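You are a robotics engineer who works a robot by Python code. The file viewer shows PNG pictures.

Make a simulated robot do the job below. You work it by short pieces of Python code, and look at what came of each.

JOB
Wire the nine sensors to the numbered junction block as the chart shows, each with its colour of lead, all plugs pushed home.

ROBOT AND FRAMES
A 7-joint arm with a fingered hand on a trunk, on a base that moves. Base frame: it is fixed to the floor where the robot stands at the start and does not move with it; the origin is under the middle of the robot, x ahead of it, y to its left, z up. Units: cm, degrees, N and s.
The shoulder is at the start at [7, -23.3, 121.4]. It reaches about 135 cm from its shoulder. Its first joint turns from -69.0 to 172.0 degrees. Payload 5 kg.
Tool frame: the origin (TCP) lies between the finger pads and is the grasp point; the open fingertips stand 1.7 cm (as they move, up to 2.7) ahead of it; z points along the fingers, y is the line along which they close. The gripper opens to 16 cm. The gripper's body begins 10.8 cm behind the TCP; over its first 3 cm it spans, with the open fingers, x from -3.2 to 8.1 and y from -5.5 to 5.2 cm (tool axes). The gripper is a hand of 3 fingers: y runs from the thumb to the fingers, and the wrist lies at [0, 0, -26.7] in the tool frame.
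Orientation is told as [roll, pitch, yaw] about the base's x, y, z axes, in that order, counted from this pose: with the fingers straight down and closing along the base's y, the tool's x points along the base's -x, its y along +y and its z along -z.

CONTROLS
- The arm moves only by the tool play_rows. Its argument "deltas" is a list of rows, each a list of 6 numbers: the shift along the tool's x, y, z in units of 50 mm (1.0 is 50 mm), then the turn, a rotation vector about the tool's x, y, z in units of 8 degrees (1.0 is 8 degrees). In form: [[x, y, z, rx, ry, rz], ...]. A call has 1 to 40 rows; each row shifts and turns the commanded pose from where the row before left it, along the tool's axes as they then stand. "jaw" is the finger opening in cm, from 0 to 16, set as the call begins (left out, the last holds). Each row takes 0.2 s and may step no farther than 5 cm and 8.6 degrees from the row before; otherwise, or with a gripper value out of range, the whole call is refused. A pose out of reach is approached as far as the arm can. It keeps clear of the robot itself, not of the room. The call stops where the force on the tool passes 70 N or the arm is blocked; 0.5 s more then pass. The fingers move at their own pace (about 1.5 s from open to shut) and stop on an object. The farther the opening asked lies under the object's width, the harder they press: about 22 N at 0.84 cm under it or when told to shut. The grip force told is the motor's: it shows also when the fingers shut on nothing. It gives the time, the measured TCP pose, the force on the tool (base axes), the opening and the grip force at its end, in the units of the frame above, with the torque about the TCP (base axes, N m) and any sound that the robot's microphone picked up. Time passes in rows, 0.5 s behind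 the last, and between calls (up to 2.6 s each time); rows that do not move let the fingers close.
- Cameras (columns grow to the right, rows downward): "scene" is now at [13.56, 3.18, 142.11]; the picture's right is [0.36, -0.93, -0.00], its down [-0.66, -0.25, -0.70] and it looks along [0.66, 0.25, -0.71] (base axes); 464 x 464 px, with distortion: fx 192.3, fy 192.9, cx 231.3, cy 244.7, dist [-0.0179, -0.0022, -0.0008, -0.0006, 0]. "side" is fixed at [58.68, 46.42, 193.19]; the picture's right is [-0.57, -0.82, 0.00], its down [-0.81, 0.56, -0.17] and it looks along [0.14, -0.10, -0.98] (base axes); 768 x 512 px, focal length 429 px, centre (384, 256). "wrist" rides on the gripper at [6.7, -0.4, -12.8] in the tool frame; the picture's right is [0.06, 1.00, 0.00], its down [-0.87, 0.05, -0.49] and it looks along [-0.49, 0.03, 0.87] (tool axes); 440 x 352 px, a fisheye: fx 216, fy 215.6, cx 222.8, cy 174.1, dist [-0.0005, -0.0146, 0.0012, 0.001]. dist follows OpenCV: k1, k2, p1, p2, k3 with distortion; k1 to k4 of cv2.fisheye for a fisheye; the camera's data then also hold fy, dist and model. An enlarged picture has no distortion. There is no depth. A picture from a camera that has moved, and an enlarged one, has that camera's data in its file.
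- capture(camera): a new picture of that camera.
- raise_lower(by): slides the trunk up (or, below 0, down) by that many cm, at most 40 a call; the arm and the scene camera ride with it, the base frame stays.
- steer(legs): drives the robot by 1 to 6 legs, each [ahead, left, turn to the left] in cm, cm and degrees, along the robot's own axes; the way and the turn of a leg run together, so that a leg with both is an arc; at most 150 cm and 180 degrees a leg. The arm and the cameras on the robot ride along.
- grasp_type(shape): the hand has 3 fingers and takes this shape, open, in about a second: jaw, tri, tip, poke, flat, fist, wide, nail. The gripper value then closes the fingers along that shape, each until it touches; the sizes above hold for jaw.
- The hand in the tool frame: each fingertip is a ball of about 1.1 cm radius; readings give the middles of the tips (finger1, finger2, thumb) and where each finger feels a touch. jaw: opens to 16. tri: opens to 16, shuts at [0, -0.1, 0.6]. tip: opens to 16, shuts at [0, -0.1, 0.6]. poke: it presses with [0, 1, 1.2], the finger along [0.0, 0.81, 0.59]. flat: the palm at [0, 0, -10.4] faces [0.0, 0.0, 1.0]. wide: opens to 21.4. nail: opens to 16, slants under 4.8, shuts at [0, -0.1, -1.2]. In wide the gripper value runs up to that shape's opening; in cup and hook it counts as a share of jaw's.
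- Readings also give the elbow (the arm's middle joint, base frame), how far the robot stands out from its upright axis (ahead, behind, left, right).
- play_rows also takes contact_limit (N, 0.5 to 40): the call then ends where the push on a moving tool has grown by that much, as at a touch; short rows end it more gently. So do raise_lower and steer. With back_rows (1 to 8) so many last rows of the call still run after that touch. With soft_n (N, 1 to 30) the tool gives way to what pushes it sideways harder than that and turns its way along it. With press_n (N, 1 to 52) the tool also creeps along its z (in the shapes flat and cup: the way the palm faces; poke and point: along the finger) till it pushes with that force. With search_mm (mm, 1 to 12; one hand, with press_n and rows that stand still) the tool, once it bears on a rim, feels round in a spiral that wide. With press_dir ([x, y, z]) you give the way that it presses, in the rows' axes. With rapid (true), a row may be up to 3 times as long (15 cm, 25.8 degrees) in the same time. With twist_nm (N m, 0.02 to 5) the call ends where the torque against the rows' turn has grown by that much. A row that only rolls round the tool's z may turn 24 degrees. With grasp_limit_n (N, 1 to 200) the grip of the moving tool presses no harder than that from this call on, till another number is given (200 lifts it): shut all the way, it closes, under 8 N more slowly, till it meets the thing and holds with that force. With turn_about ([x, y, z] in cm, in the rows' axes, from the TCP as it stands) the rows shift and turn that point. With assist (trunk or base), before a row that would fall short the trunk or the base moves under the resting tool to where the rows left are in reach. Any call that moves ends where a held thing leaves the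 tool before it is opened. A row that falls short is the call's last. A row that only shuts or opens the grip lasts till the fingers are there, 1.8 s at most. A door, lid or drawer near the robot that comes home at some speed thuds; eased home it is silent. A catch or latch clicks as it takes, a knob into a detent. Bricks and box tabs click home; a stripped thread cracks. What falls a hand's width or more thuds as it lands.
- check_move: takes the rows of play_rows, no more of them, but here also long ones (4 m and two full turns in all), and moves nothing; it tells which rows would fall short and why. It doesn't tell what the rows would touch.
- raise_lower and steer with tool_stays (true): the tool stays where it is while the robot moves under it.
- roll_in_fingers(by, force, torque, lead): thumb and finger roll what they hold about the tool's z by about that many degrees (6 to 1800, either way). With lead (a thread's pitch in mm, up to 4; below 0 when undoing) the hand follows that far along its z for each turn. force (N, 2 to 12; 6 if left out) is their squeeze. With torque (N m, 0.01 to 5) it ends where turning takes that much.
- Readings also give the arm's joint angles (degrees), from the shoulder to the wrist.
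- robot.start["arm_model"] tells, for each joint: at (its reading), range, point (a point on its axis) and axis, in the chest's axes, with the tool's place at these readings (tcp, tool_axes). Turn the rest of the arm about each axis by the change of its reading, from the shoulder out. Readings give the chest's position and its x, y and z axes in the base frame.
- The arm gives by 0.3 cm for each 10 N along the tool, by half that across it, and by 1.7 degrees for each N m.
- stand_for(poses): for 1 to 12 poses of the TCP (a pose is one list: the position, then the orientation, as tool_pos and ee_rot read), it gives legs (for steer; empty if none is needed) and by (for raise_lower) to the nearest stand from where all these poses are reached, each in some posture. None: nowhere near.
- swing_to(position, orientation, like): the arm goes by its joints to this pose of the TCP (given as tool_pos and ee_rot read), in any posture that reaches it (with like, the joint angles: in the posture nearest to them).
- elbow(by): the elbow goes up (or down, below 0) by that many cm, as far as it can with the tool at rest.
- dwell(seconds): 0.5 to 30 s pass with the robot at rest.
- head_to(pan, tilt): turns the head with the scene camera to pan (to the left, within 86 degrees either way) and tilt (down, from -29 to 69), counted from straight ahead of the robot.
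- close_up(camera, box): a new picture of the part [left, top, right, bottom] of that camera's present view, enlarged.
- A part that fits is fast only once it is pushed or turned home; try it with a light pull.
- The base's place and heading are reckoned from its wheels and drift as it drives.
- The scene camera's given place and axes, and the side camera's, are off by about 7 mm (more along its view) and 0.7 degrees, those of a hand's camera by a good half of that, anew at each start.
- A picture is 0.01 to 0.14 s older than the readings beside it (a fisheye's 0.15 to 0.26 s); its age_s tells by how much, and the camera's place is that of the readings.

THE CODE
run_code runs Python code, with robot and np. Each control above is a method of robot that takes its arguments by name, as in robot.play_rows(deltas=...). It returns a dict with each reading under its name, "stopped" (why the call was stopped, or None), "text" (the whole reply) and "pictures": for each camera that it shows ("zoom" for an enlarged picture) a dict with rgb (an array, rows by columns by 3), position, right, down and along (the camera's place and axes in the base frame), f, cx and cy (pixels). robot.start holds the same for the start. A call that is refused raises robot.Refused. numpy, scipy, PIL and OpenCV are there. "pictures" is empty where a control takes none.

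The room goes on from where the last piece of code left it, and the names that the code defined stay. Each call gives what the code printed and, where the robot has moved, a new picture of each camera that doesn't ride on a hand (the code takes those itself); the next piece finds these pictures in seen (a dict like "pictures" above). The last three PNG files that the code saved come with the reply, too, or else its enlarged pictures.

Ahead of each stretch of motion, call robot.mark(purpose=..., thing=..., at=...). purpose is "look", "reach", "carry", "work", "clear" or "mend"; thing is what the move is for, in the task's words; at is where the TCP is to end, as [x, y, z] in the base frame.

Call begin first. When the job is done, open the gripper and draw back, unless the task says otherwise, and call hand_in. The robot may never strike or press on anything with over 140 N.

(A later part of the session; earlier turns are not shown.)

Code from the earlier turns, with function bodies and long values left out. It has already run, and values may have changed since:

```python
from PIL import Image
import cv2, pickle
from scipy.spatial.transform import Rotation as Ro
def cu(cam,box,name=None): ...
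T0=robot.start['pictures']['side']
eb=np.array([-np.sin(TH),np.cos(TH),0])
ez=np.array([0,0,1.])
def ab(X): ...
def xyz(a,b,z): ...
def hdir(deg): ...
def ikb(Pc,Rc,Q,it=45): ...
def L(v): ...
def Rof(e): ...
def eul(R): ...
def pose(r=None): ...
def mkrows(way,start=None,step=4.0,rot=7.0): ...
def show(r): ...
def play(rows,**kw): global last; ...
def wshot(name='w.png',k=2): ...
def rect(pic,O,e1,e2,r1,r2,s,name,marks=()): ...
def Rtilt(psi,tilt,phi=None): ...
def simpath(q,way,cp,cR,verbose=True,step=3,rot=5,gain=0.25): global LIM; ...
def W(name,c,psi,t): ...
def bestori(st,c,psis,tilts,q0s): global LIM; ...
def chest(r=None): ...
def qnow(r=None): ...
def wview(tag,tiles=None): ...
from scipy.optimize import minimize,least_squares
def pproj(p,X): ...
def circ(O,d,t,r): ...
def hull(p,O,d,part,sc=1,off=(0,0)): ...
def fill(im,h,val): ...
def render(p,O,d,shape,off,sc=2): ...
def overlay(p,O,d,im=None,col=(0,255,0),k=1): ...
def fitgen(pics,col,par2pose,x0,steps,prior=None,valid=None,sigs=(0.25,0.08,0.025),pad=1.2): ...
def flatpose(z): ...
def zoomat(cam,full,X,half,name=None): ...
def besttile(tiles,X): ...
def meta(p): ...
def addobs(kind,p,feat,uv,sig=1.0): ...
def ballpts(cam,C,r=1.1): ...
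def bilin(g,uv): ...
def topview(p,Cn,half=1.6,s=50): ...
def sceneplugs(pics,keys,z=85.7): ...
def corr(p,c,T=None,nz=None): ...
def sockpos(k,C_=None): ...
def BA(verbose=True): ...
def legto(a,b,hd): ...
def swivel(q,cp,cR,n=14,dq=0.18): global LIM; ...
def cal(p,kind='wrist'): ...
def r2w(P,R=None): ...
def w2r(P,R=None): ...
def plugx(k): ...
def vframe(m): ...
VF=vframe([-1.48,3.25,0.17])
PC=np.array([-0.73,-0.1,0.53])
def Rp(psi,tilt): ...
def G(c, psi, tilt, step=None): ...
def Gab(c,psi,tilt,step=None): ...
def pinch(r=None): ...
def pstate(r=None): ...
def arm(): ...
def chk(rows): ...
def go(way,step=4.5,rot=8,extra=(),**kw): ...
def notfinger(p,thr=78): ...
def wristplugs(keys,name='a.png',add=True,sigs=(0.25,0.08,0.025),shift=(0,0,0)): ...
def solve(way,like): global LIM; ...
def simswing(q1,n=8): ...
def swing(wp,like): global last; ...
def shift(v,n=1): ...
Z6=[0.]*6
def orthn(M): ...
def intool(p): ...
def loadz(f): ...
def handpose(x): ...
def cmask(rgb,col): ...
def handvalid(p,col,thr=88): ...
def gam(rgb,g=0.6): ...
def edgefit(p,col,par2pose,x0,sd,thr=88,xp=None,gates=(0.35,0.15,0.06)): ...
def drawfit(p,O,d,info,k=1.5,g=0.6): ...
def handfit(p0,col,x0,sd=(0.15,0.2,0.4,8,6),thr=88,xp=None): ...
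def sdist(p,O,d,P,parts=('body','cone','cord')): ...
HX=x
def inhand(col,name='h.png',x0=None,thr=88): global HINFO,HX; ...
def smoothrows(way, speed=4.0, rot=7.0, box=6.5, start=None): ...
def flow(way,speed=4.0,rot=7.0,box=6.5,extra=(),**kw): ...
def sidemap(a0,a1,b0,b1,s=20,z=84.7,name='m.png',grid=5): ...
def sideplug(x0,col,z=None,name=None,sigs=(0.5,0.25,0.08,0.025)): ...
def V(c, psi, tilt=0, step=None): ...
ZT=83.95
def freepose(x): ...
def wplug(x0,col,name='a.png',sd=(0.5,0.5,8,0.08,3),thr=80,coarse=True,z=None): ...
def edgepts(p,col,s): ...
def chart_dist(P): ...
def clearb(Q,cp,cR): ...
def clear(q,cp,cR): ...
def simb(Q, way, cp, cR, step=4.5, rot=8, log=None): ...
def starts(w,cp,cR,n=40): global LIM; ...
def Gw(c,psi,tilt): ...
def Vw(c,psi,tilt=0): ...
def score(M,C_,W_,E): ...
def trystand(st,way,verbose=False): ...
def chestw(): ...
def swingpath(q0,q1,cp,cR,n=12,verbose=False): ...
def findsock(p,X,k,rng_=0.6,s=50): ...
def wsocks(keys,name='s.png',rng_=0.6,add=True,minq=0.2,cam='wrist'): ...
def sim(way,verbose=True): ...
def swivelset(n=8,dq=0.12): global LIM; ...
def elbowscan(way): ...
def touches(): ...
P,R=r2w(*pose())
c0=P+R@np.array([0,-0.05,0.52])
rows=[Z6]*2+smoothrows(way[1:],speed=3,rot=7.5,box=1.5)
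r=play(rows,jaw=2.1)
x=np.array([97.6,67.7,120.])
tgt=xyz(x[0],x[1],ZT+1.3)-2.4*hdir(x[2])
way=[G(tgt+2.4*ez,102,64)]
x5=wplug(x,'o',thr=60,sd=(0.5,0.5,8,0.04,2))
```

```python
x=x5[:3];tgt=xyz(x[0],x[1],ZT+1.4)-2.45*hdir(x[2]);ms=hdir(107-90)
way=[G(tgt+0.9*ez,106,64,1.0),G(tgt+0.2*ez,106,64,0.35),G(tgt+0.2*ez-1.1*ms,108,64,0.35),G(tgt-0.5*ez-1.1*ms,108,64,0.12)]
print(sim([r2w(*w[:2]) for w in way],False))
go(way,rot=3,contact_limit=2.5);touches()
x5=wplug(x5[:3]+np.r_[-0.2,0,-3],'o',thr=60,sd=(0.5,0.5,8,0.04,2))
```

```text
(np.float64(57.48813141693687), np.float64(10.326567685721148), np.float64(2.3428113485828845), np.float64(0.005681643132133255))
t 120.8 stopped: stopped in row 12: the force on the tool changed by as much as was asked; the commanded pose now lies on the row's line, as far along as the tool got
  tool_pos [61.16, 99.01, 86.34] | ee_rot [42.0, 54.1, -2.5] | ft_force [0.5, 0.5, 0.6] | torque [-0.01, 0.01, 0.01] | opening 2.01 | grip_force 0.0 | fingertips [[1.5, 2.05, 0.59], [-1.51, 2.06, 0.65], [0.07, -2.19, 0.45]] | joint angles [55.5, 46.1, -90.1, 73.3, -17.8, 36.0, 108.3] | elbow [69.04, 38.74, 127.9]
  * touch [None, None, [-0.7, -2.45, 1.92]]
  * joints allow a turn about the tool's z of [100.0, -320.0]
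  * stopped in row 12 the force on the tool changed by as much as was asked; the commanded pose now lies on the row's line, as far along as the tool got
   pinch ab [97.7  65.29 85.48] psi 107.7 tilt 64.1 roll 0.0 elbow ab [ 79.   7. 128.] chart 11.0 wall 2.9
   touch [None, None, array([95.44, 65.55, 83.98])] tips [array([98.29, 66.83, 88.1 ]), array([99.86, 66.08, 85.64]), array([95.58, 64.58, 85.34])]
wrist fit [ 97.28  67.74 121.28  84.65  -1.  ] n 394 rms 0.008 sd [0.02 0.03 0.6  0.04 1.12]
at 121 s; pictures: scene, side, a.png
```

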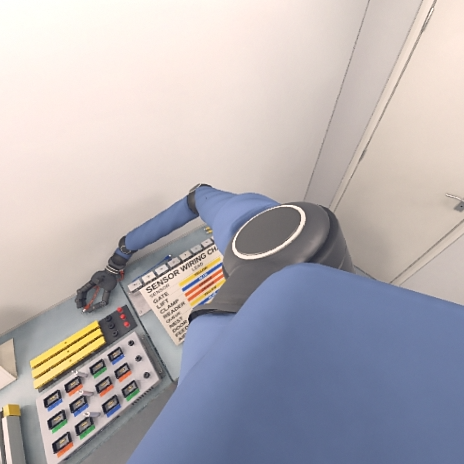

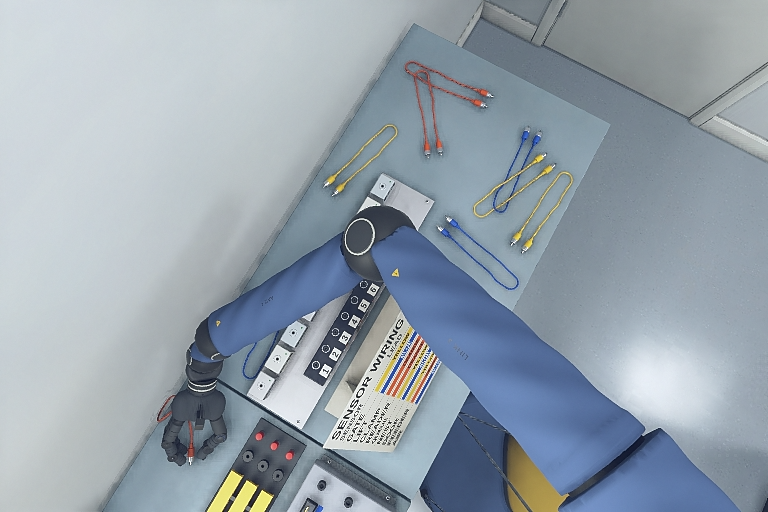

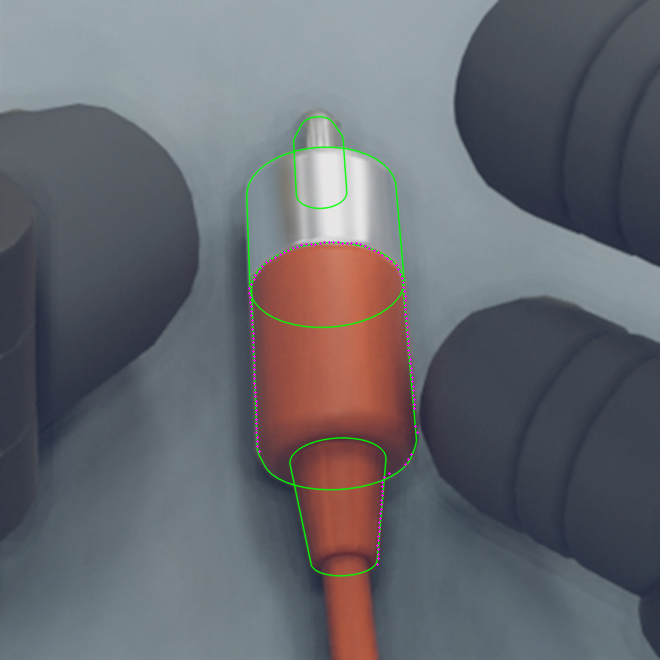

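```python
r=play(shift([0,0,-0.12]+0.15*ms)+shift([0,0,-0.1])+shift([0,0,-0.08])+[Z6]*4,jaw=0.0,grasp_limit_n=5);show(r);touches();print(pstate())
HXP=np.array([-0.45,0.0,2.35,64,-11]);inhand('o','a.png',x0=HXP,thr=60);
```

```text
t 123.8 stopped: None
  tool_pos [61.24, 99.13, 86.14] | ee_rot [42.0, 54.0, -2.3] | ft_force [-0.1, -0.2, 1.4] | torque [-0.01, -0.02, 0.0] | opening 0.35 | grip_force 4.7 | fingertips [[1.49, 0.82, 0.52], [-1.52, 1.5, 0.72], [0.01, -1.37, 0.5]] | joint angles [55.4, 45.9, -90.1, 72.8, -17.7, 36.3, 108.1] | elbow [68.74, 38.95, 127.68]
  * mean force [-0.78, 0.39, 1.28]
  * touch [None, [-1.39, 0.72, 0.61], [-0.6, -0.6, 0.82]]
  * joints allow a turn about the tool's z of [100.0, -320.0]
   touch [None, array([98.83, 65.6 , 85.03]), array([97.28, 65.45, 85.06])] tips [array([97.42, 66.34, 87.44]), array([99.51, 65.99, 85.19]), array([96.4 , 65.01, 85.39])]
pinch ab [97.83 65.37 85.28] psi 107.9 tilt 64.1 roll 0.1
in hand [ -0.55   0.24   2.3   65.11 -12.25] n 223 rms 0.012 sd [0.05 0.03 0.04 1.32 0.66] tip [ 0.26 -0.29  3.57]
at 124 s; pictures: scene, side, a.png
```

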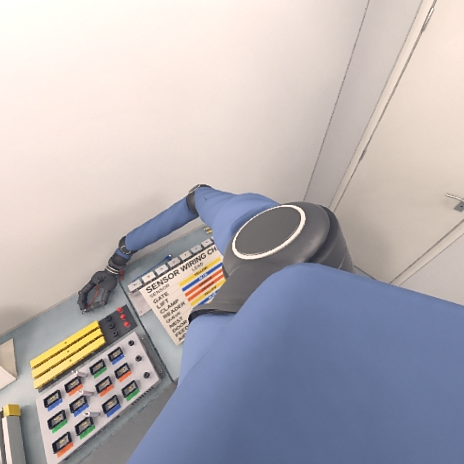

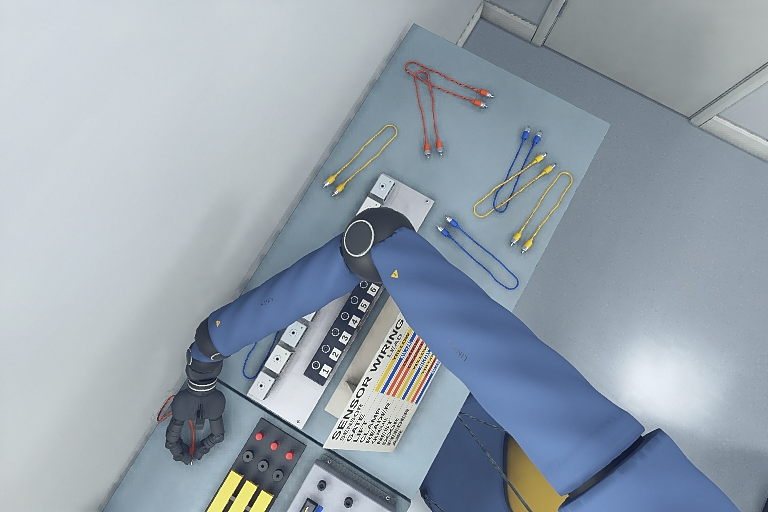

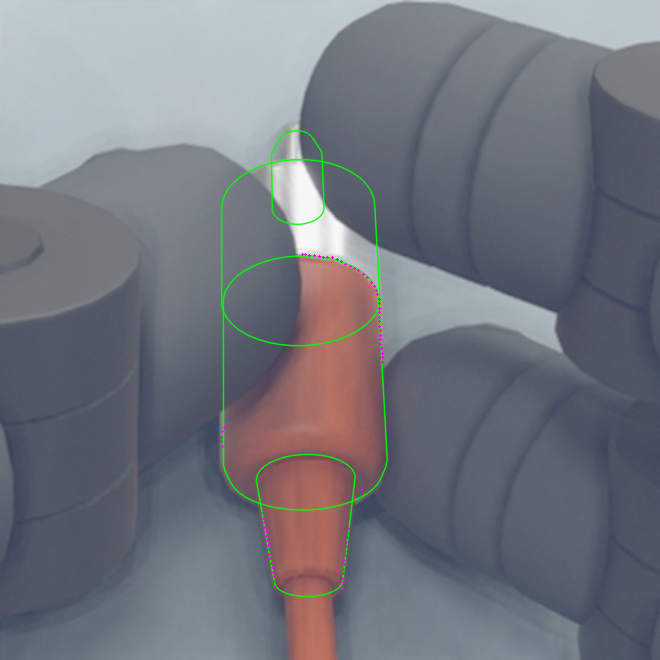

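```python
robot.mark(purpose='carry',thing='orange lead to CLAMP',at=L(G(sockpos('CLAMP')+2.3*ez,-90,-26)[0]))
c0=pinch()[0]
way=[G(c0+3*ez,107,64,1.5),Gab((96,58,104),125,22),Gab((96,56,114),200,-5)]
print(sim([r2w(*w[:2]) for w in way]))
flow(way,speed=4,rot=7.5,box=2)
inhand('o','a.png',thr=75);wshot('b.png');
```

```text
[98. 65. 89.] [ 56.  48. -89.  76. -19.  34. 110.] m 58 chart 12.0 wall 2.9
    [ 96.  58. 105.] [  88.   48. -103.   95.  -59.   12.  107.] m 25 chart 16.3 wall 2.8
    [ 95.  56. 114.] [ 106.   43. -115.  105.  -69.    4.   44.] m 15 chart 24.2 wall 5.6
(np.float64(14.540412314157049), np.float64(12.0473739520687), np.float64(2.8041929594778168), np.float64(0.013250142802190723))
rows 21
t 129.0 stopped: None
  tool_pos [63.03, 89.58, 114.22] | ee_rot [0.2, -5.6, 69.3] | ft_force [0.7, 0.3, -0.4] | torque [0.0, 0.01, 0.0] | opening 0.45 | grip_force 4.9 | fingertips [[1.49, 0.82, 0.52], [-1.48, 1.33, 0.64], [-0.06, -1.29, 0.45]] | joint angles [105.5, 42.8, -113.9, 105.4, -70.2, 3.3, 44.7] | elbow [72.2, 46.09, 161.7]
  * touch [None, [-1.46, 0.53, 0.69], [-0.62, -0.71, 0.83]]
  * joints allow a turn about the tool's z of [130.0, -220.0]
   pinch ab [ 95.89  56.2  113.76] psi -160.1 tilt -5.0 roll -0.2 elbow ab [ 85.  12. 162.] chart 25.2 wall 12.1
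in hand [  0.85  -0.44   1.66  37.39 -23.35] n 128 rms 0.031 sd [0.08 0.03 0.02 0.8  0.47] tip [ 2.05 -0.46  1.21]
at 129 s; pictures: scene, side, a.png, b.png
```

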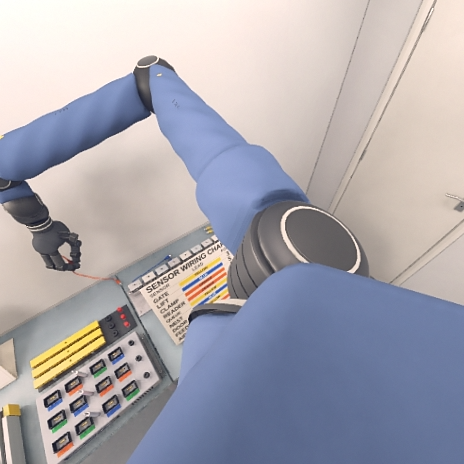

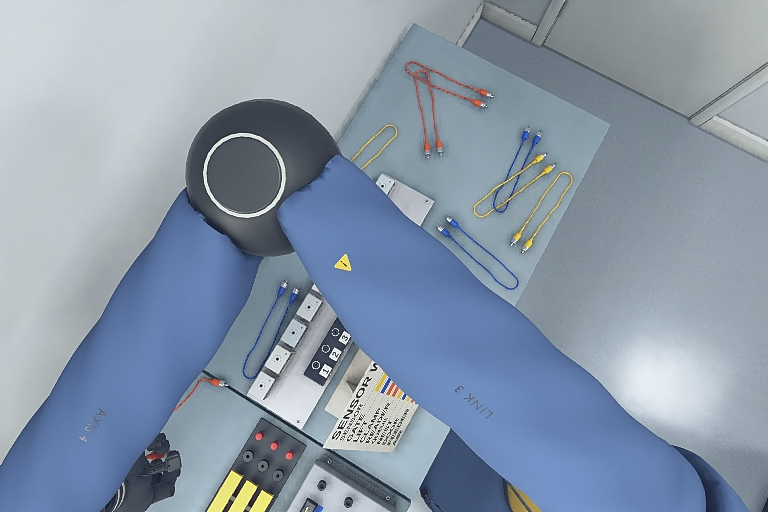

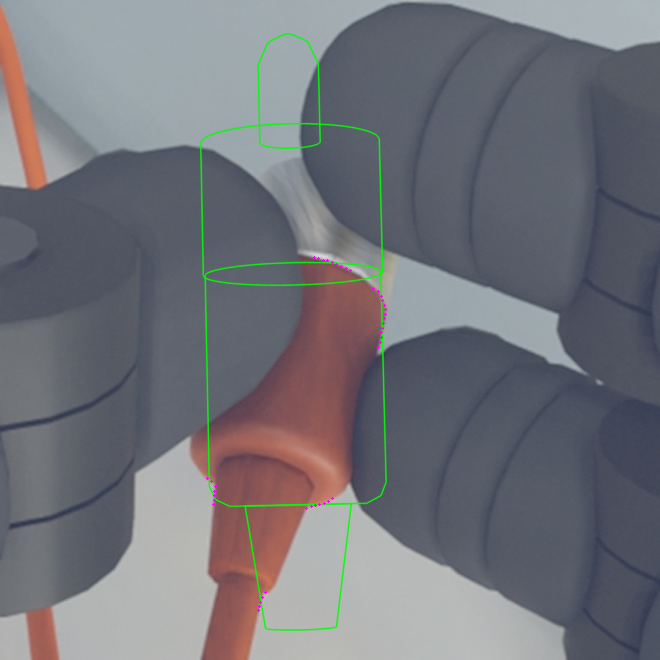

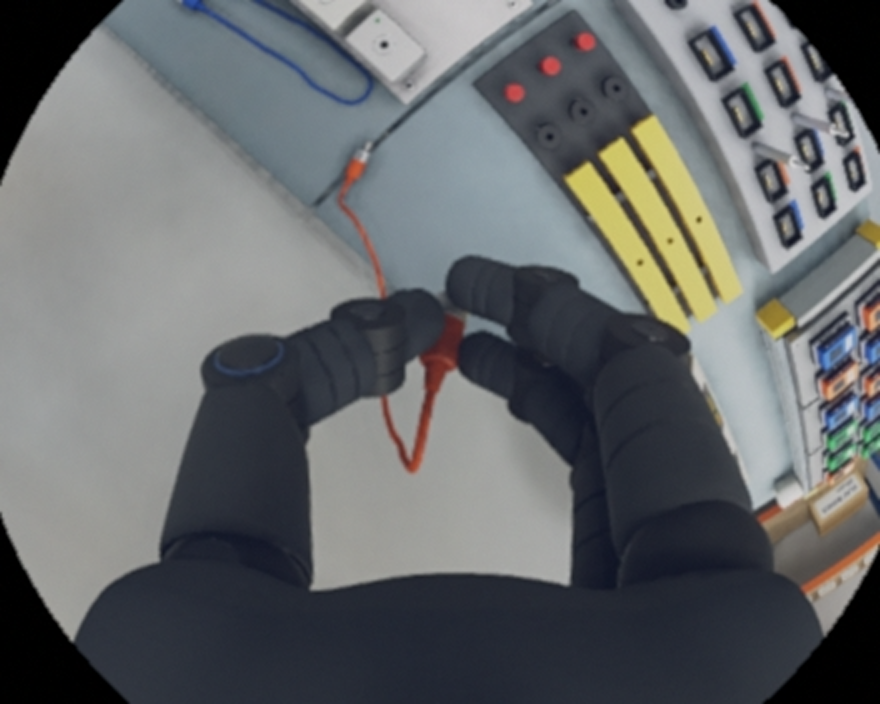

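```python
EB=0.010
def handfit(p0,col,x0,sd=(0.12,0.2,0.4,10,8),thr=88,xp=None,multi=True):
    p=intool(p0);best=None;xp=np.array(x0 if xp is None else xp,float)
    st=[np.array(x0,float)]+([xp+np.array([0,0,dt,dtl,dy]) for dt,dtl,dy in [(0,0,0),(0.15,0,5),(0,-10,0),(0,8,-5),(-0.2,0,0)]] if multi else [])
    for s_ in st:
        try: x,info=edgefit(p,col,handpose,s_,sd,thr,xp)
        except Exception as e: continue
        O,d=handpose(x);s=p['f']/((O+2*d-p['position'])@p['along']);D=sdist(p,O,d,info['P'][info['eq']]).min(0)/s;sc_=np.exp(-0.5*(D/0.02)**2).sum()-0.5*(((x-xp)/np.array(sd))**2).sum()
        if best is None or sc_>best[0]+0.5:best=(sc_,x,info)
    _,x,info=best;O,d=handpose(x);return x,info,drawfit(p,O,d,info)
HXP=np.array([-0.5,0.2,2.4,64,0]);inhand('o','a.png',x0=HXP,thr=100);
```

```text
in hand [-0.66  0.07  2.21 56.75 -1.75] n 294 rms 0.007 sd [0.03 0.01 0.02 0.97 0.36] tip [0.39 0.23 3.48]
at 129 s; pictures: a.png
```

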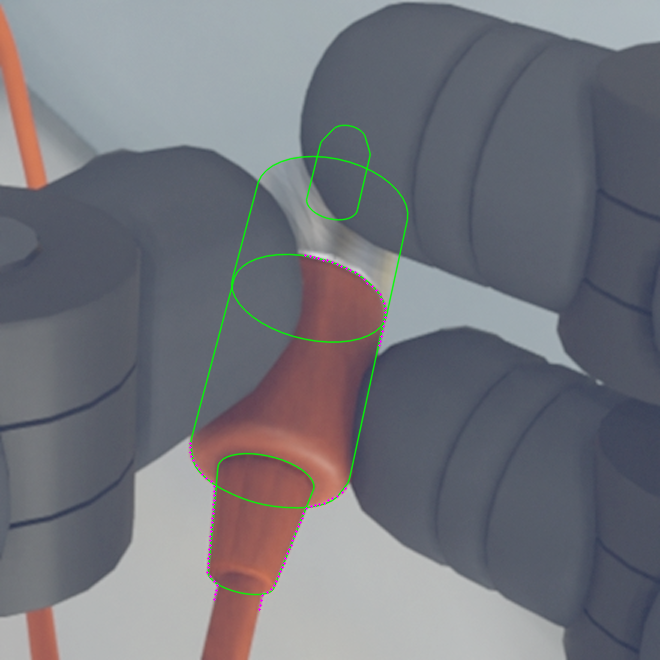

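```python
def insertpose(S,hx,gap,psi=-90):
    # TCP pose (world) that holds the plug upright with its pin tip `gap` over point S; the wrist leans toward psi
    O,d=handpose(hx);up=VF[:,0]-(VF[:,0]@d)*d;up/=np.linalg.norm(up)
    A_=np.stack([up,np.cross(d,up),d],1);B_=np.stack([hdir(psi),np.cross(ez,hdir(psi)),ez],1);R=B_@A_.T
    return S+gap*ez-R@(O-0.9*d),R
def plugworld(hx=None):
    O,d=handpose(HX if hx is None else hx);P,R=r2w(*pose());return P+R@(O-0.9*d),R@d
def measure(k,others,col,thr=100):
    # socket and plug seen by the same camera; returns the socket in the frame of the tool reading
    obs=wsocks([k]+others,name='s.png',rng_=0.5)
    inhand(col,'h.png',thr=thr)
    P,R=r2w(*pose());cam=intool(obs[0][1]);M0=R@np.stack([cam['right'],cam['down'],cam['along']],1);c0=P+R@cam['position']
    xy=np.array([[(uv[0]-p['cx'])/p['f'],(uv[1]-p['cy'])/p['f']] for _,p,uv in obs]);Xs=np.array([sockpos(kk) for kk,_,_ in obs]);S=sockpos(k)
    def res(y):
        X=((Xs-S)@Ro.from_rotvec(np.radians(y[3:])).as_matrix().T+S+y[:3]-c0)@M0
        return np.r_[((X[:,:2]/X[:,2:]-xy)*1200/1.0).ravel(),y/np.array([0.4,0.4,0.15,0.2,0.2,0.3])]
    s=least_squares(res,np.zeros(6),loss='soft_l1',f_scale=2.0);sd=np.sqrt(np.diag(np.linalg.inv(s.jac.T@s.jac)))
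    Sm=S+s.x[:3];tip,dw=plugworld()
    print('socket shift',ab(s.x[:3]),'rot',s.x[3:],'sd',sd[:3],'px',np.abs(s.fun[:-6]).max().round(1));print('tip - socket',ab(tip-Sm),'lean of plug (deg, a/b)',np.degrees(ab(dw)[:2]))
    return Sm
S=sockpos('CLAMP')
way=[insertpose(S+xyz(2,9,0),HX,9),insertpose(S,HX,4),insertpose(S,HX,1.6)]
print(sim(way))
flow([w2r(*way[0]),w2r(*way[1]),w2r(*way[2])+(1.5,)],speed=4.5,rot=8,box=2)
wshot('b.png')
Sm=measure('CLAMP',['READER','LIFT','GATE','P1','P2'],'o')
```

```text
[ 94.  37. 102.] [  97.   73. -123.  107.  -38.   15.  -54.] m 17 chart 17.3 wall 10.4
    [92. 28. 97.] [  95.   80. -126.  105.  -36.   17.  -63.] m 21 chart 15.8 wall 11.0
    [92. 28. 95.] [  93.   78. -127.  104.  -33.   17.  -63.] m 20 chart 16.0 wall 12.4
(np.float64(17.497813111040337), np.float64(15.75035316531212), np.float64(10.371615001066502), np.float64(0.007024058040143291))
rows 16
t 132.5 stopped: None
  tool_pos [71.49, 62.6, 94.73] | ee_rot [-11.4, -31.9, 143.9] | ft_force [-0.2, 0.7, 0.7] | torque [-0.02, 0.03, -0.01] | opening 0.51 | grip_force 5.4 | fingertips [[1.49, 0.82, 0.52], [-1.48, 1.33, 0.64], [-0.06, -1.29, 0.45]] | joint angles [89.4, 79.1, -122.9, 104.5, -34.4, 16.4, -63.5] | elbow [69.47, 11.92, 149.18]
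  * touch [None, [-1.43, 0.47, 0.7], [-0.78, -0.67, 0.8]]
  * joints allow a turn about the tool's z of [240.0, -110.0]
   pinch ab [91.38 28.56 94.69] psi -89.0 tilt -33.4 roll 1.5 elbow ab [ 69. -17. 149.] chart 15.7 wall 12.7
   CLAMP off [0.06 0.35] q 0.35
   READER off [0.05 0.33] q 0.62
   LIFT off [0.45 0.35] q 0.03
   GATE off [0.13 0.01] q 0.03
   P1 off [-0.42 -0.43] q 0.03
   P2 off [0.09 0.33] q 0.79
in hand [-0.63  0.03  2.13 53.24 -1.74] n 161 rms 0.005 sd [0.04 0.01 0.03 1.54 0.64] tip [0.54 0.27 3.33]
socket shift [-0.    0.22 -0.03] rot [ 0.07 -0.18  0.03] sd [0.03 0.02 0.04] px 0.6
tip - socket [ 0.01 -0.41  1.69] lean of plug (deg, a/b) [-0.27  3.34]
at 133 s; pictures: scene, side, b.png, s.png, h.png
```

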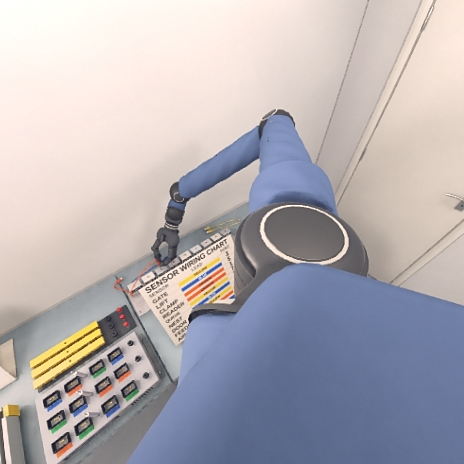

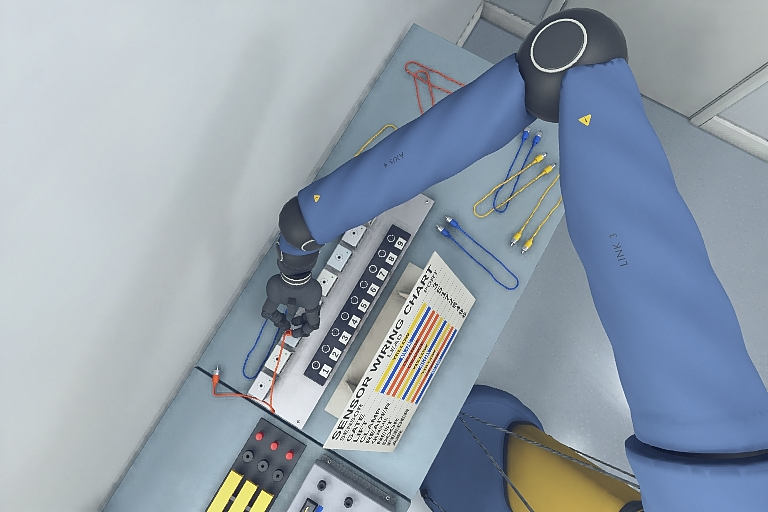

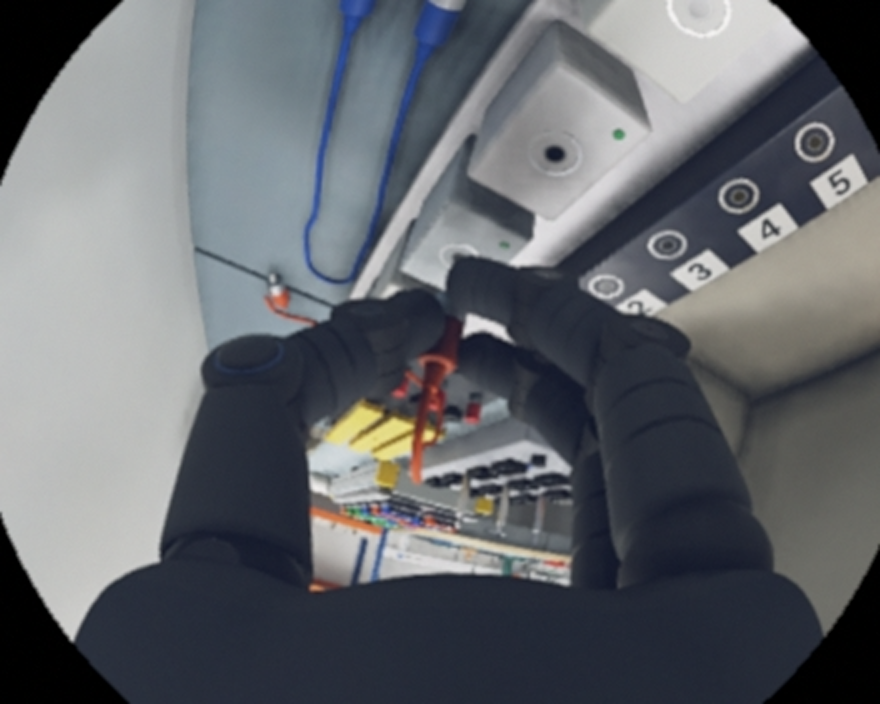

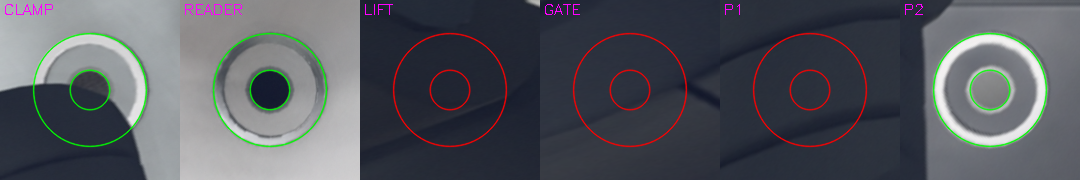

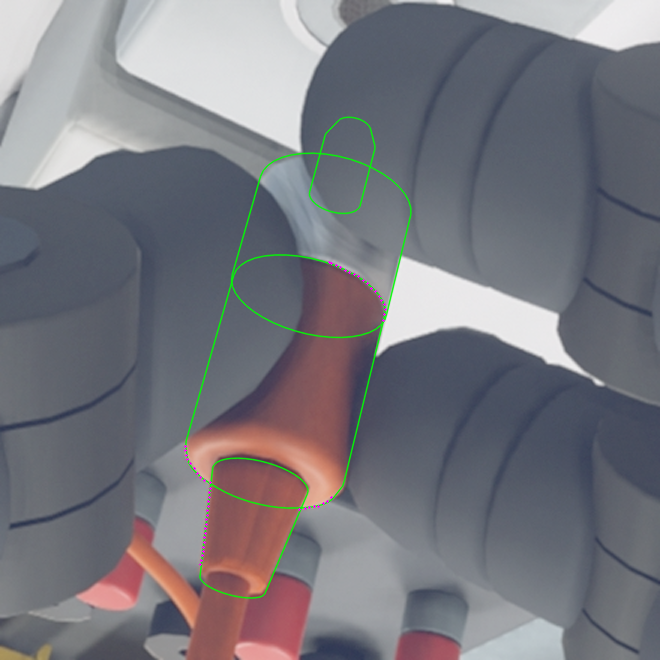

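```python
def sidecheck(k,Sm,name='c.png',hx=None):
    S=sockpos(k);p=cal(zoomat('side',cal(T0,'side'),S,42),'side');tip,dw=plugworld(hx);O=tip+0.9*dw+(S-Sm)
    im=overlay(dict(p,rgb=gam(p['rgb'],0.75)),O,dw,k=3)
    for r_ in (0.33,0.94): cv2.polylines(im,[np.round(((pproj(p,circ(S,ez,0,r_))+.5)*3-.5)*16).astype(np.int32)],True,(255,0,255),1,cv2.LINE_AA,4)
    u,v=pproj(p,S+2*ez);Image.fromarray(cv2.getRectSubPix(im,(700,700),(3*u,3*v))).save(name)
sidecheck('CLAMP',Sm,'a.png')
```

```text
at 133 s; pictures: a.png
```

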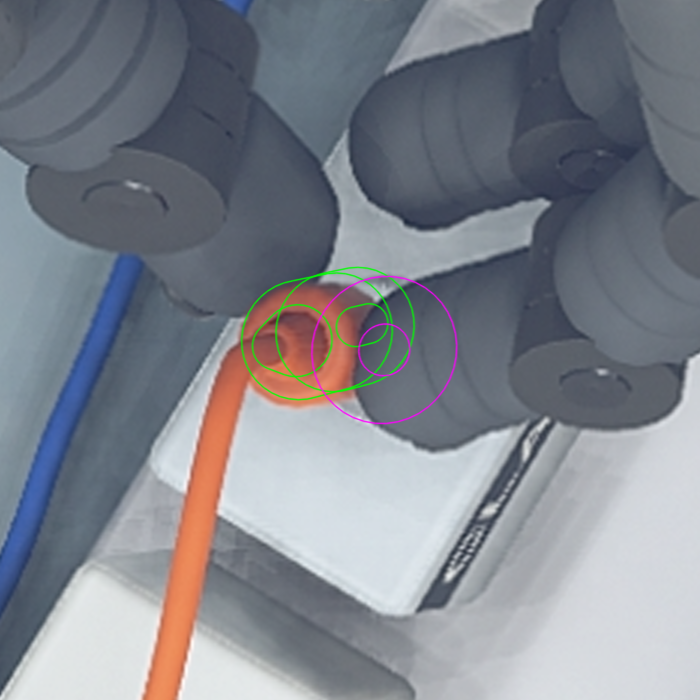

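```python
def multifit(views,col,x0,sd,xp,gates=(0.2,0.1,0.05)):
    # views: (picture in the tool frame, brightness threshold, edge bias in cm, noise)
    x=np.array(x0,float);xp=np.array(xp,float);sd=np.array(sd,float);O,d=handpose(x);dat=[]
    for p,thr,eb_,sg in views:
        s=p['f']/((O+2*d-p['position'])@p['along']);P,outc,N=edgepts(p,col,s);dat.append([p,s,P,outc.max(1)>thr,eb_,sg,None])
    for g in gates:
        O,d=handpose(x)
        for v in dat:
            p,s,P,eq=v[:4];D=sdist(p,O,d,P).min(0)/s;near=(np.abs(D)<g)|(~eq&(D<g));ce=pproj(p,O+4.25*d)
            near&=np.linalg.norm(P-ce,axis=1)>0.24*s;Dp=sdist(p,O,d,P);near&=Dp[2]>np.minimum(Dp[0],Dp[1]);v[6]=near
        def res(y):
            O,d=handpose(y);out=[]
            for p,s,P,eq,eb_,sg,use in dat:
                D=sdist(p,O,d,P[use],('body','cone')).min(0)/s-eb_;out.append(np.where(eq[use],D,np.maximum(D-0.02,0))/sg)
            return np.r_[np.concatenate(out),(y-xp)/sd]
        r_=least_squares(res,x,loss='soft_l1',f_scale=1.0,x_scale=sd);x=r_.x
    return x,np.sqrt(np.diag(np.linalg.pinv(r_.jac.T@r_.jac))),dat
def both(k,Sm,col,thr=100,sthr=55,name='c.png',use_side=True):
    global HX
    S=sockpos(k);P,R=r2w(*pose());ps=cal(zoomat('side',cal(T0,'side'),S,42),'side');pt=dict(ps)
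    pt.update(position=R.T@(ps['position']+(Sm-S)-P),right=R.T@ps['right'],down=R.T@ps['down'],along=R.T@ps['along'])
    pw=intool(cu('wrist',[188,128,264,204]));xp=np.r_[HXP[:2],HX[2:]]
    x1,sd1,_=multifit([(pw,thr,EB,0.03)],col,HX,(0.2,0.2,0.4,10,8),xp);O,d=handpose(x1);print('wrist only',x1,'tip',O-0.9*d)
    x,sd,dat=multifit([(pw,thr,EB,0.03),(pt,sthr,0.0,0.04)] if use_side else [(pw,thr,EB,0.03)],col,x1,(0.2,0.2,0.4,10,8),xp);O,d=handpose(x);print('both      ',x,'tip',O-0.9*d,'sd',sd,[int((v[6]&v[3]).sum()) for v in dat])
    HX=x;ims=[]
    for v,kk in zip(dat,(1.4,3)):
        im=drawfit(v[0],O,d,dict(P=v[2][v[6]],eq=v[3][v[6]]),k=kk,g=0.7);u,w=pproj(v[0],O+1.8*d);ims.append(cv2.getRectSubPix(im,(520,600),(kk*u,kk*w)))
    Image.fromarray(np.hstack(ims)).save(name);tip,dw=plugworld();print('tip - socket',ab(tip-Sm),'lean',np.degrees(ab(dw)[:2]))
both('CLAMP',Sm,'o',name='a.png')
```

```text
wrist only [-0.77  0.08  2.2  53.45 -1.89] tip [0.46 0.26 3.47]
both       [-0.75  0.07  2.21 54.44 -1.61] tip [0.43 0.25 3.49] sd [0.01 0.   0.01 0.4  0.23] [164, 85]
tip - socket [-0.04 -0.23  1.61] lean [-0.12  2.15]
at 133 s; pictures: a.png
```

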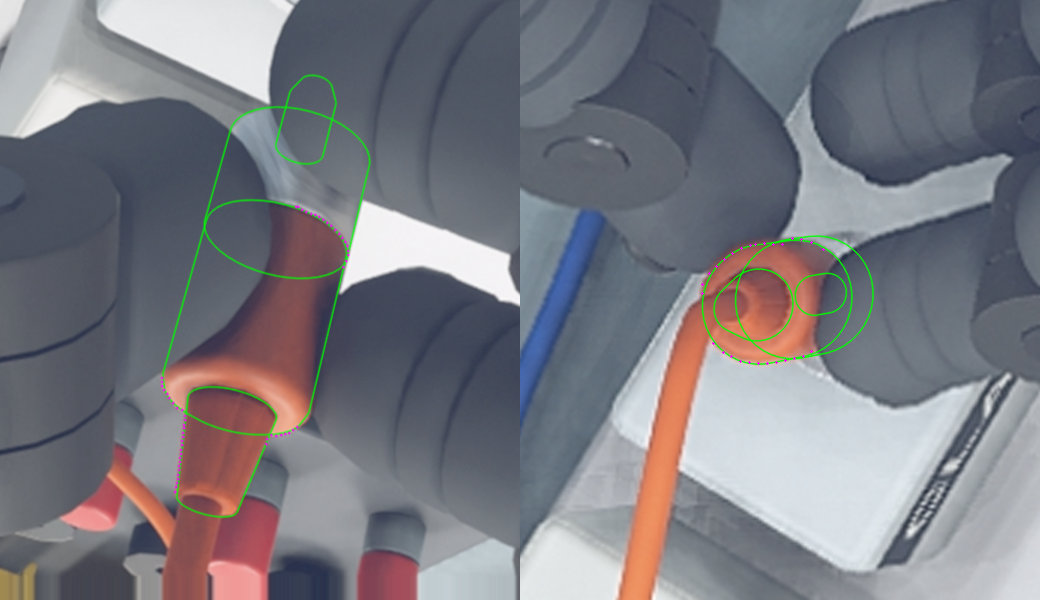

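```python
robot.mark(purpose='work',thing='orange plug into CLAMP',at=L(w2r(*insertpose(Sm,HX,-0.9))[0]))
go([w2r(*insertpose(Sm,HX,0.6))+(0.6,),w2r(*insertpose(Sm,HX,-0.7))+(0.15,)],rot=2,contact_limit=2.5);touches()
print('before refit',ab(plugworld()[0]-Sm))
both('CLAMP',Sm,'o',name='a.png')
```

```text
t 135.4 stopped: stopped in row 10: the force on the tool changed by as much as was asked; the commanded pose now lies on the row's line, as far along as the tool got
  tool_pos [71.67, 62.77, 92.86] | ee_rot [-12.2, -33.7, 144.8] | ft_force [0.5, -0.7, -0.3] | torque [0.02, 0.0, 0.03] | opening 0.12 | grip_force 2.6 | fingertips [[1.53, 0.79, 0.49], [-1.46, 1.03, 0.55], [0.0, -1.02, 0.42]] | joint angles [86.0, 78.2, -122.3, 102.4, -31.0, 18.4, -64.6] | elbow [69.78, 12.82, 148.52]
  * joints allow a turn about the tool's z of [240.0, -110.0]
  * stopped in row 10 the force on the tool changed by as much as was asked; the commanded pose now lies on the row's line, as far along as the tool got
   pinch ab [91.6  28.63 92.85] psi -88.5 tilt -35.3 roll 1.8 elbow ab [ 69. -17. 149.] chart 16.1 wall 12.4
   touch [] tips [array([91.74, 26.64, 91.47]), array([90.28, 28.73, 93.04]), array([92.75, 28.4 , 92.7 ])]
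before refit [ 0.17 -0.05 -0.2 ]
wrist only [-0.7   0.44  1.66 30.9  -0.41] tip [0.8  0.96 2.46]
both       [-0.55  0.47  1.63 31.41 -1.77] tip [0.85 0.96 2.33] sd [0.2  0.05 0.03 2.38 2.13] [15, 0]
tip - socket [-0.2  -1.3   0.38] lean [-0.73 22.62]
at 135 s; pictures: scene, side, a.png
```

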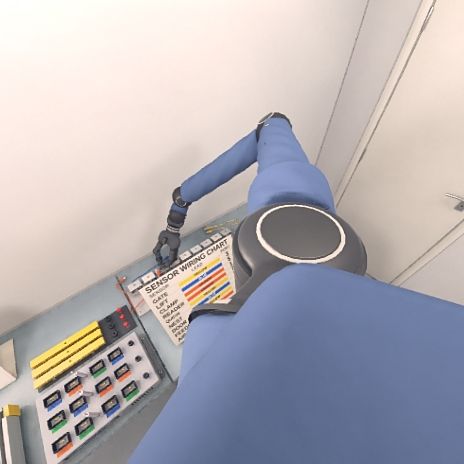

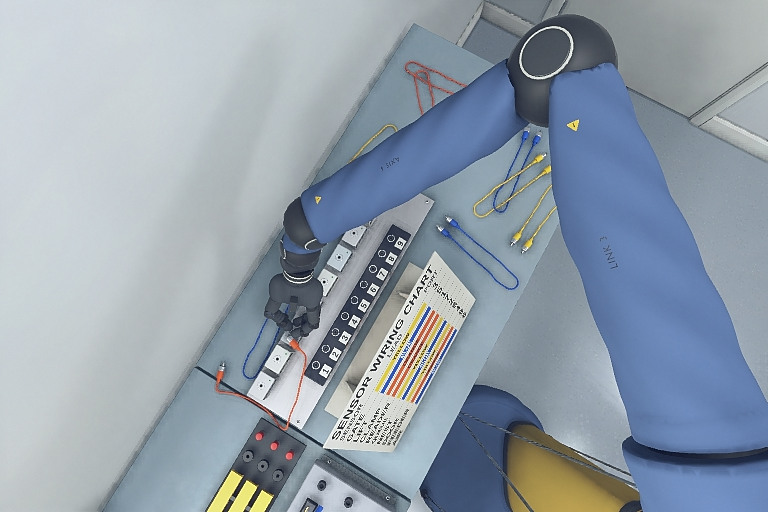

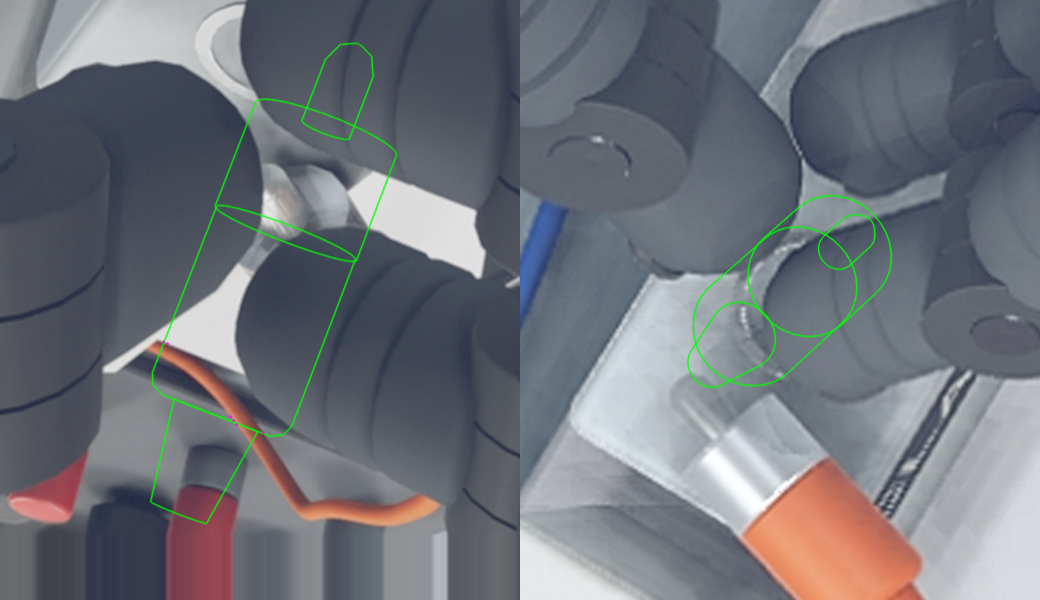

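```python
tl=sidemap(74,110,20,58,s=24,z=88,name='a.png');cu('scene',[110,235,190,315],'b.png');wshot('c.png');
```

```text
at 136 s; pictures: a.png, b.png, c.png
```

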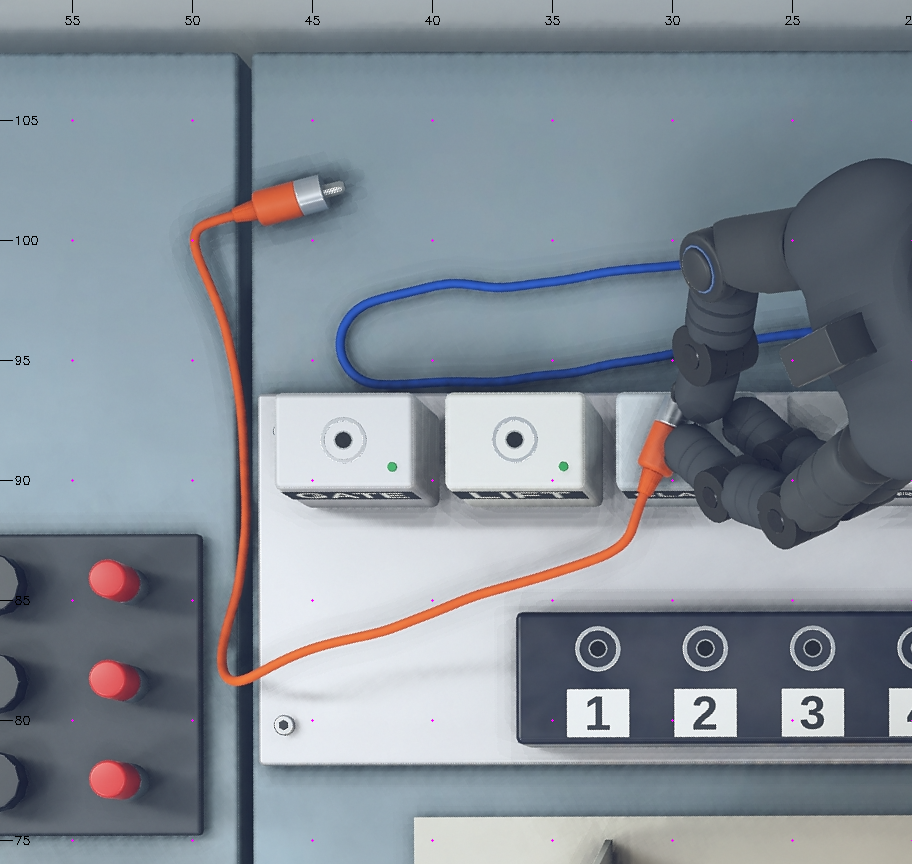

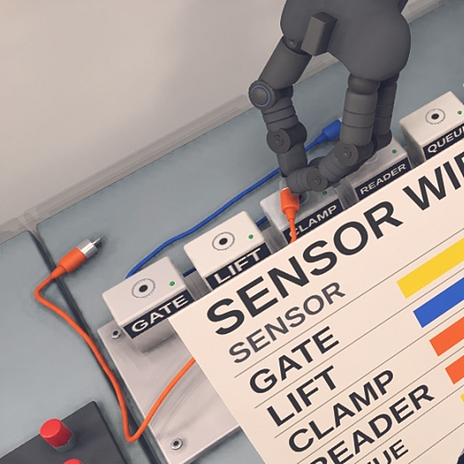

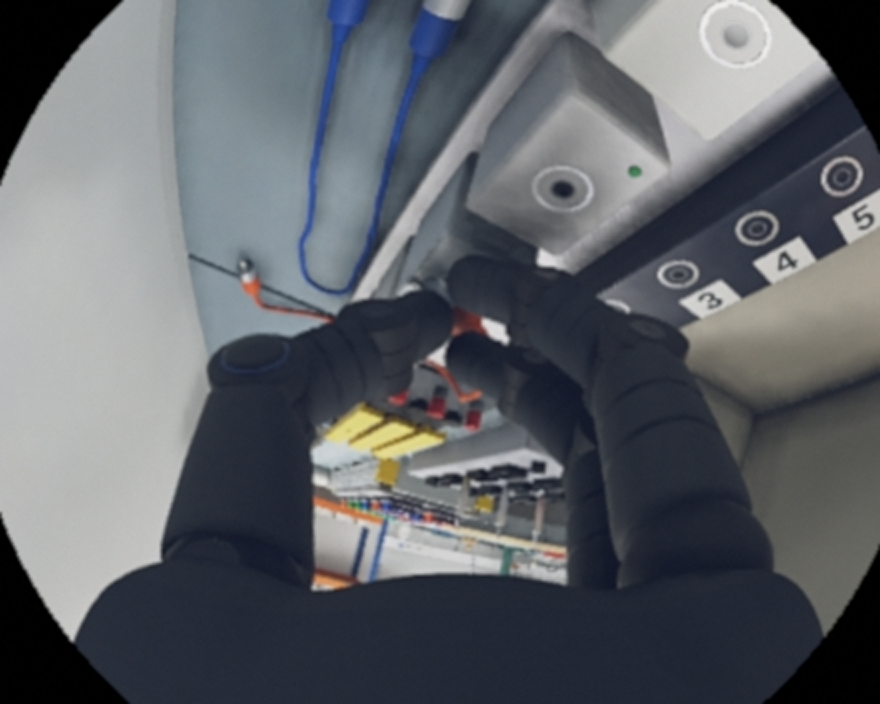

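```python
robot.mark(purpose='mend',thing='orange plug lying on CLAMP',at=L(V(xyz(91.3,30.4,91.4),155)[0]))
P,R=r2w(*pose())
way=[(P+3*ez-0.5*eb,R),Vw((91.3,30.4,97),-150,-5),Vw((91.3,30.4,97),155,0)]
print(sim(way+[Vw((91.3,30.4,91.4),155),Vw((95,45,96),210),Vw((100,60,88),265),Vw((100,71,85.4),268),Vw((99,66,96),230),Gw((99,66,95),150,20),Gw((100,69,88),88,64),Gw((100,71,85.3),88,64),Gw((95,60,95),110,30),Gw((87,48.5,89),135,0),Gw((88.9,46.6,88.6),135,0)]))
go([w2r(*way[0])],step=1.5)
flow([w2r(*w) for w in way[1:]],box=1.5,rot=8,jaw=2.1)
wshot('b.png');
```

```text
    [92. 27. 96.] [  89.   80. -121.  104.  -35.   19.  -65.] m 26 chart 16.1 wall 12.1
    [91. 30. 98.] [  92.   66. -117.  113.  -63.  -12.   42.] m 21 chart 12.4 wall 13.3
    [91. 30. 98.] [  90.   64. -113.  110.  -68.   -8.   97.] m 16 chart 13.1 wall 12.7
    [91. 30. 92.] [  86.   63. -115.  107.  -63.  -10.   95.] m 18 chart 14.1 wall 12.4
    [95. 45. 97.] [  91.   48. -116.  100.  -65.   -4.   49.] m 19 chart 14.7 wall 9.7
    [100.  60.  89.] [  88.   28. -123.   79.  -57.    4.   -5.] m 20 chart 19.2 wall 6.0
    [100.  71.  86.] [  85.   17. -123.   66.  -57.    8.   -7.] m 24 chart 26.4 wall 6.2
    [99. 66. 97.] [  89.   27. -113.   79.  -67.    3.   31.] m 17 chart 27.4 wall 6.5
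    [98. 66. 96.] [ 80.  32. -98.  71. -69.  15.  73.] m 14 chart 25.8 wall -0.7
    [100.  69.  89.] [ 41.  46. -68.  83. -19.  12. 113.] m 19 chart 2.9 wall -1.2
    [100.  71.  86.] [ 41.  43. -68.  79. -18.  13. 111.] m 61 chart 1.3 wall 7.5
    [95. 60. 96.] [ 64.  50. -79.  93. -57.   1. 111.] m 27 chart 4.6 wall 6.3
    [86. 49. 90.] [ 68.  48. -92. 105. -73. -21. 103.] m 11 chart 10.0 wall 7.9
    [88. 47. 89.] [ 68.  50. -92. 104. -72. -20.  99.] m 12 chart 11.0 wall 15.1
(np.float64(10.508070192415426), np.float64(1.3336099089857658), np.float64(-1.1716268326556047), np.float64(0.010251143525569143))
t 137.0 stopped: None
  tool_pos [71.78, 62.34, 95.85] | ee_rot [-12.3, -33.6, 144.8] | ft_force [-1.2, 0.2, 0.4] | torque [-0.01, -0.01, 0.0] | opening 0.01 | grip_force 5.6 | fingertips [[1.48, 0.69, 0.52], [-1.57, 0.67, 0.52], [-0.06, -0.77, 0.32]] | joint angles [88.1, 80.4, -120.6, 104.3, -34.7, 18.5, -64.6] | elbow [69.0, 10.96, 149.22]
  * joints allow a turn about the tool's z of [240.0, -110.0]
   pinch ab [91.53 28.2  95.84] psi -88.5 tilt -35.3 roll 1.7 elbow ab [ 68. -18. 149.] chart 15.8 wall 12.5
rows 20
t 141.4 stopped: None
  tool_pos [70.12, 64.95, 97.64] | ee_rot [0.2, 0.2, -0.2] | ft_force [-0.3, 0.0, 0.9] | torque [0.02, 0.01, -0.01] | opening 2.2 | grip_force 0.2 | fingertips [[1.51, 2.13, 0.64], [-1.47, 2.07, 0.58], [-0.06, -2.29, 0.47]] | joint angles [90.9, 65.0, -113.6, 110.8, -68.3, -7.7, 96.9] | elbow [73.51, 25.56, 150.13]
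  * joints allow a turn about the tool's z of [70.0, -270.0]
   pinch ab [91.99 30.   97.11] psi 130.5 tilt 0.3 roll -2.6 elbow ab [ 78.  -7. 150.] chart 14.1 wall 12.9
at 141 s; pictures: scene, side, b.png
```

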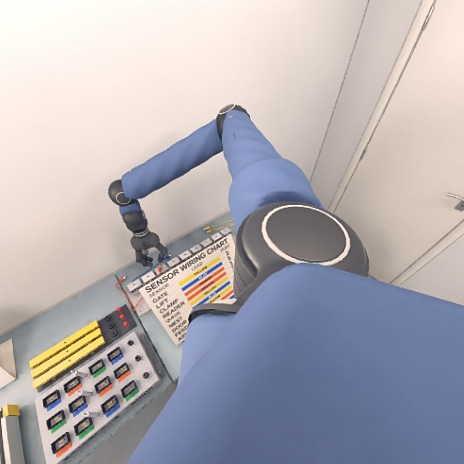

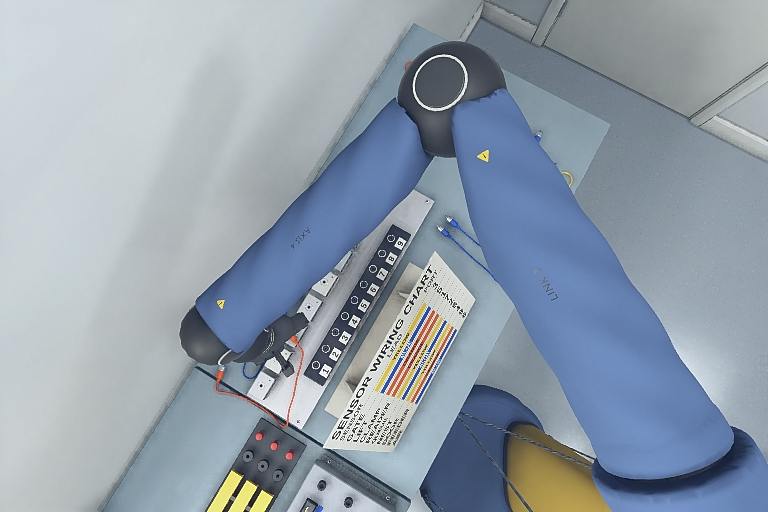

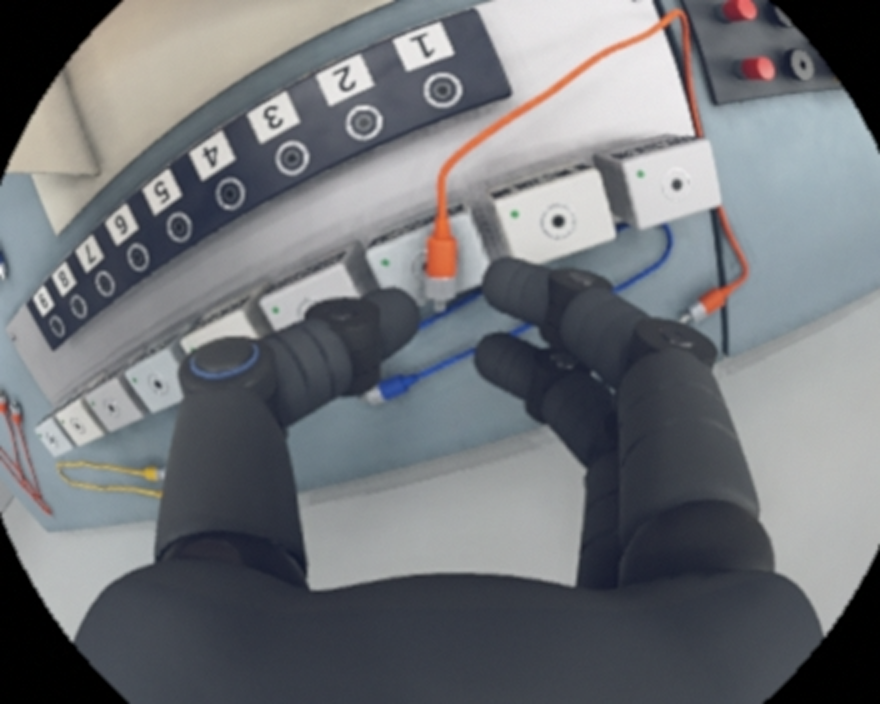

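```python
import inspect
print(VF, PC)
wshot('w0.png')
sidemap(70,112,0,90,10,85,'s0.png')
```

```text
[[ 0.91 -0.41  0.02]
 [ 0.41  0.91 -0.04]
 [ 0.    0.05  1.  ]] [-0.73 -0.1   0.53]
at 141 s; pictures: w0.png, s0.png
```

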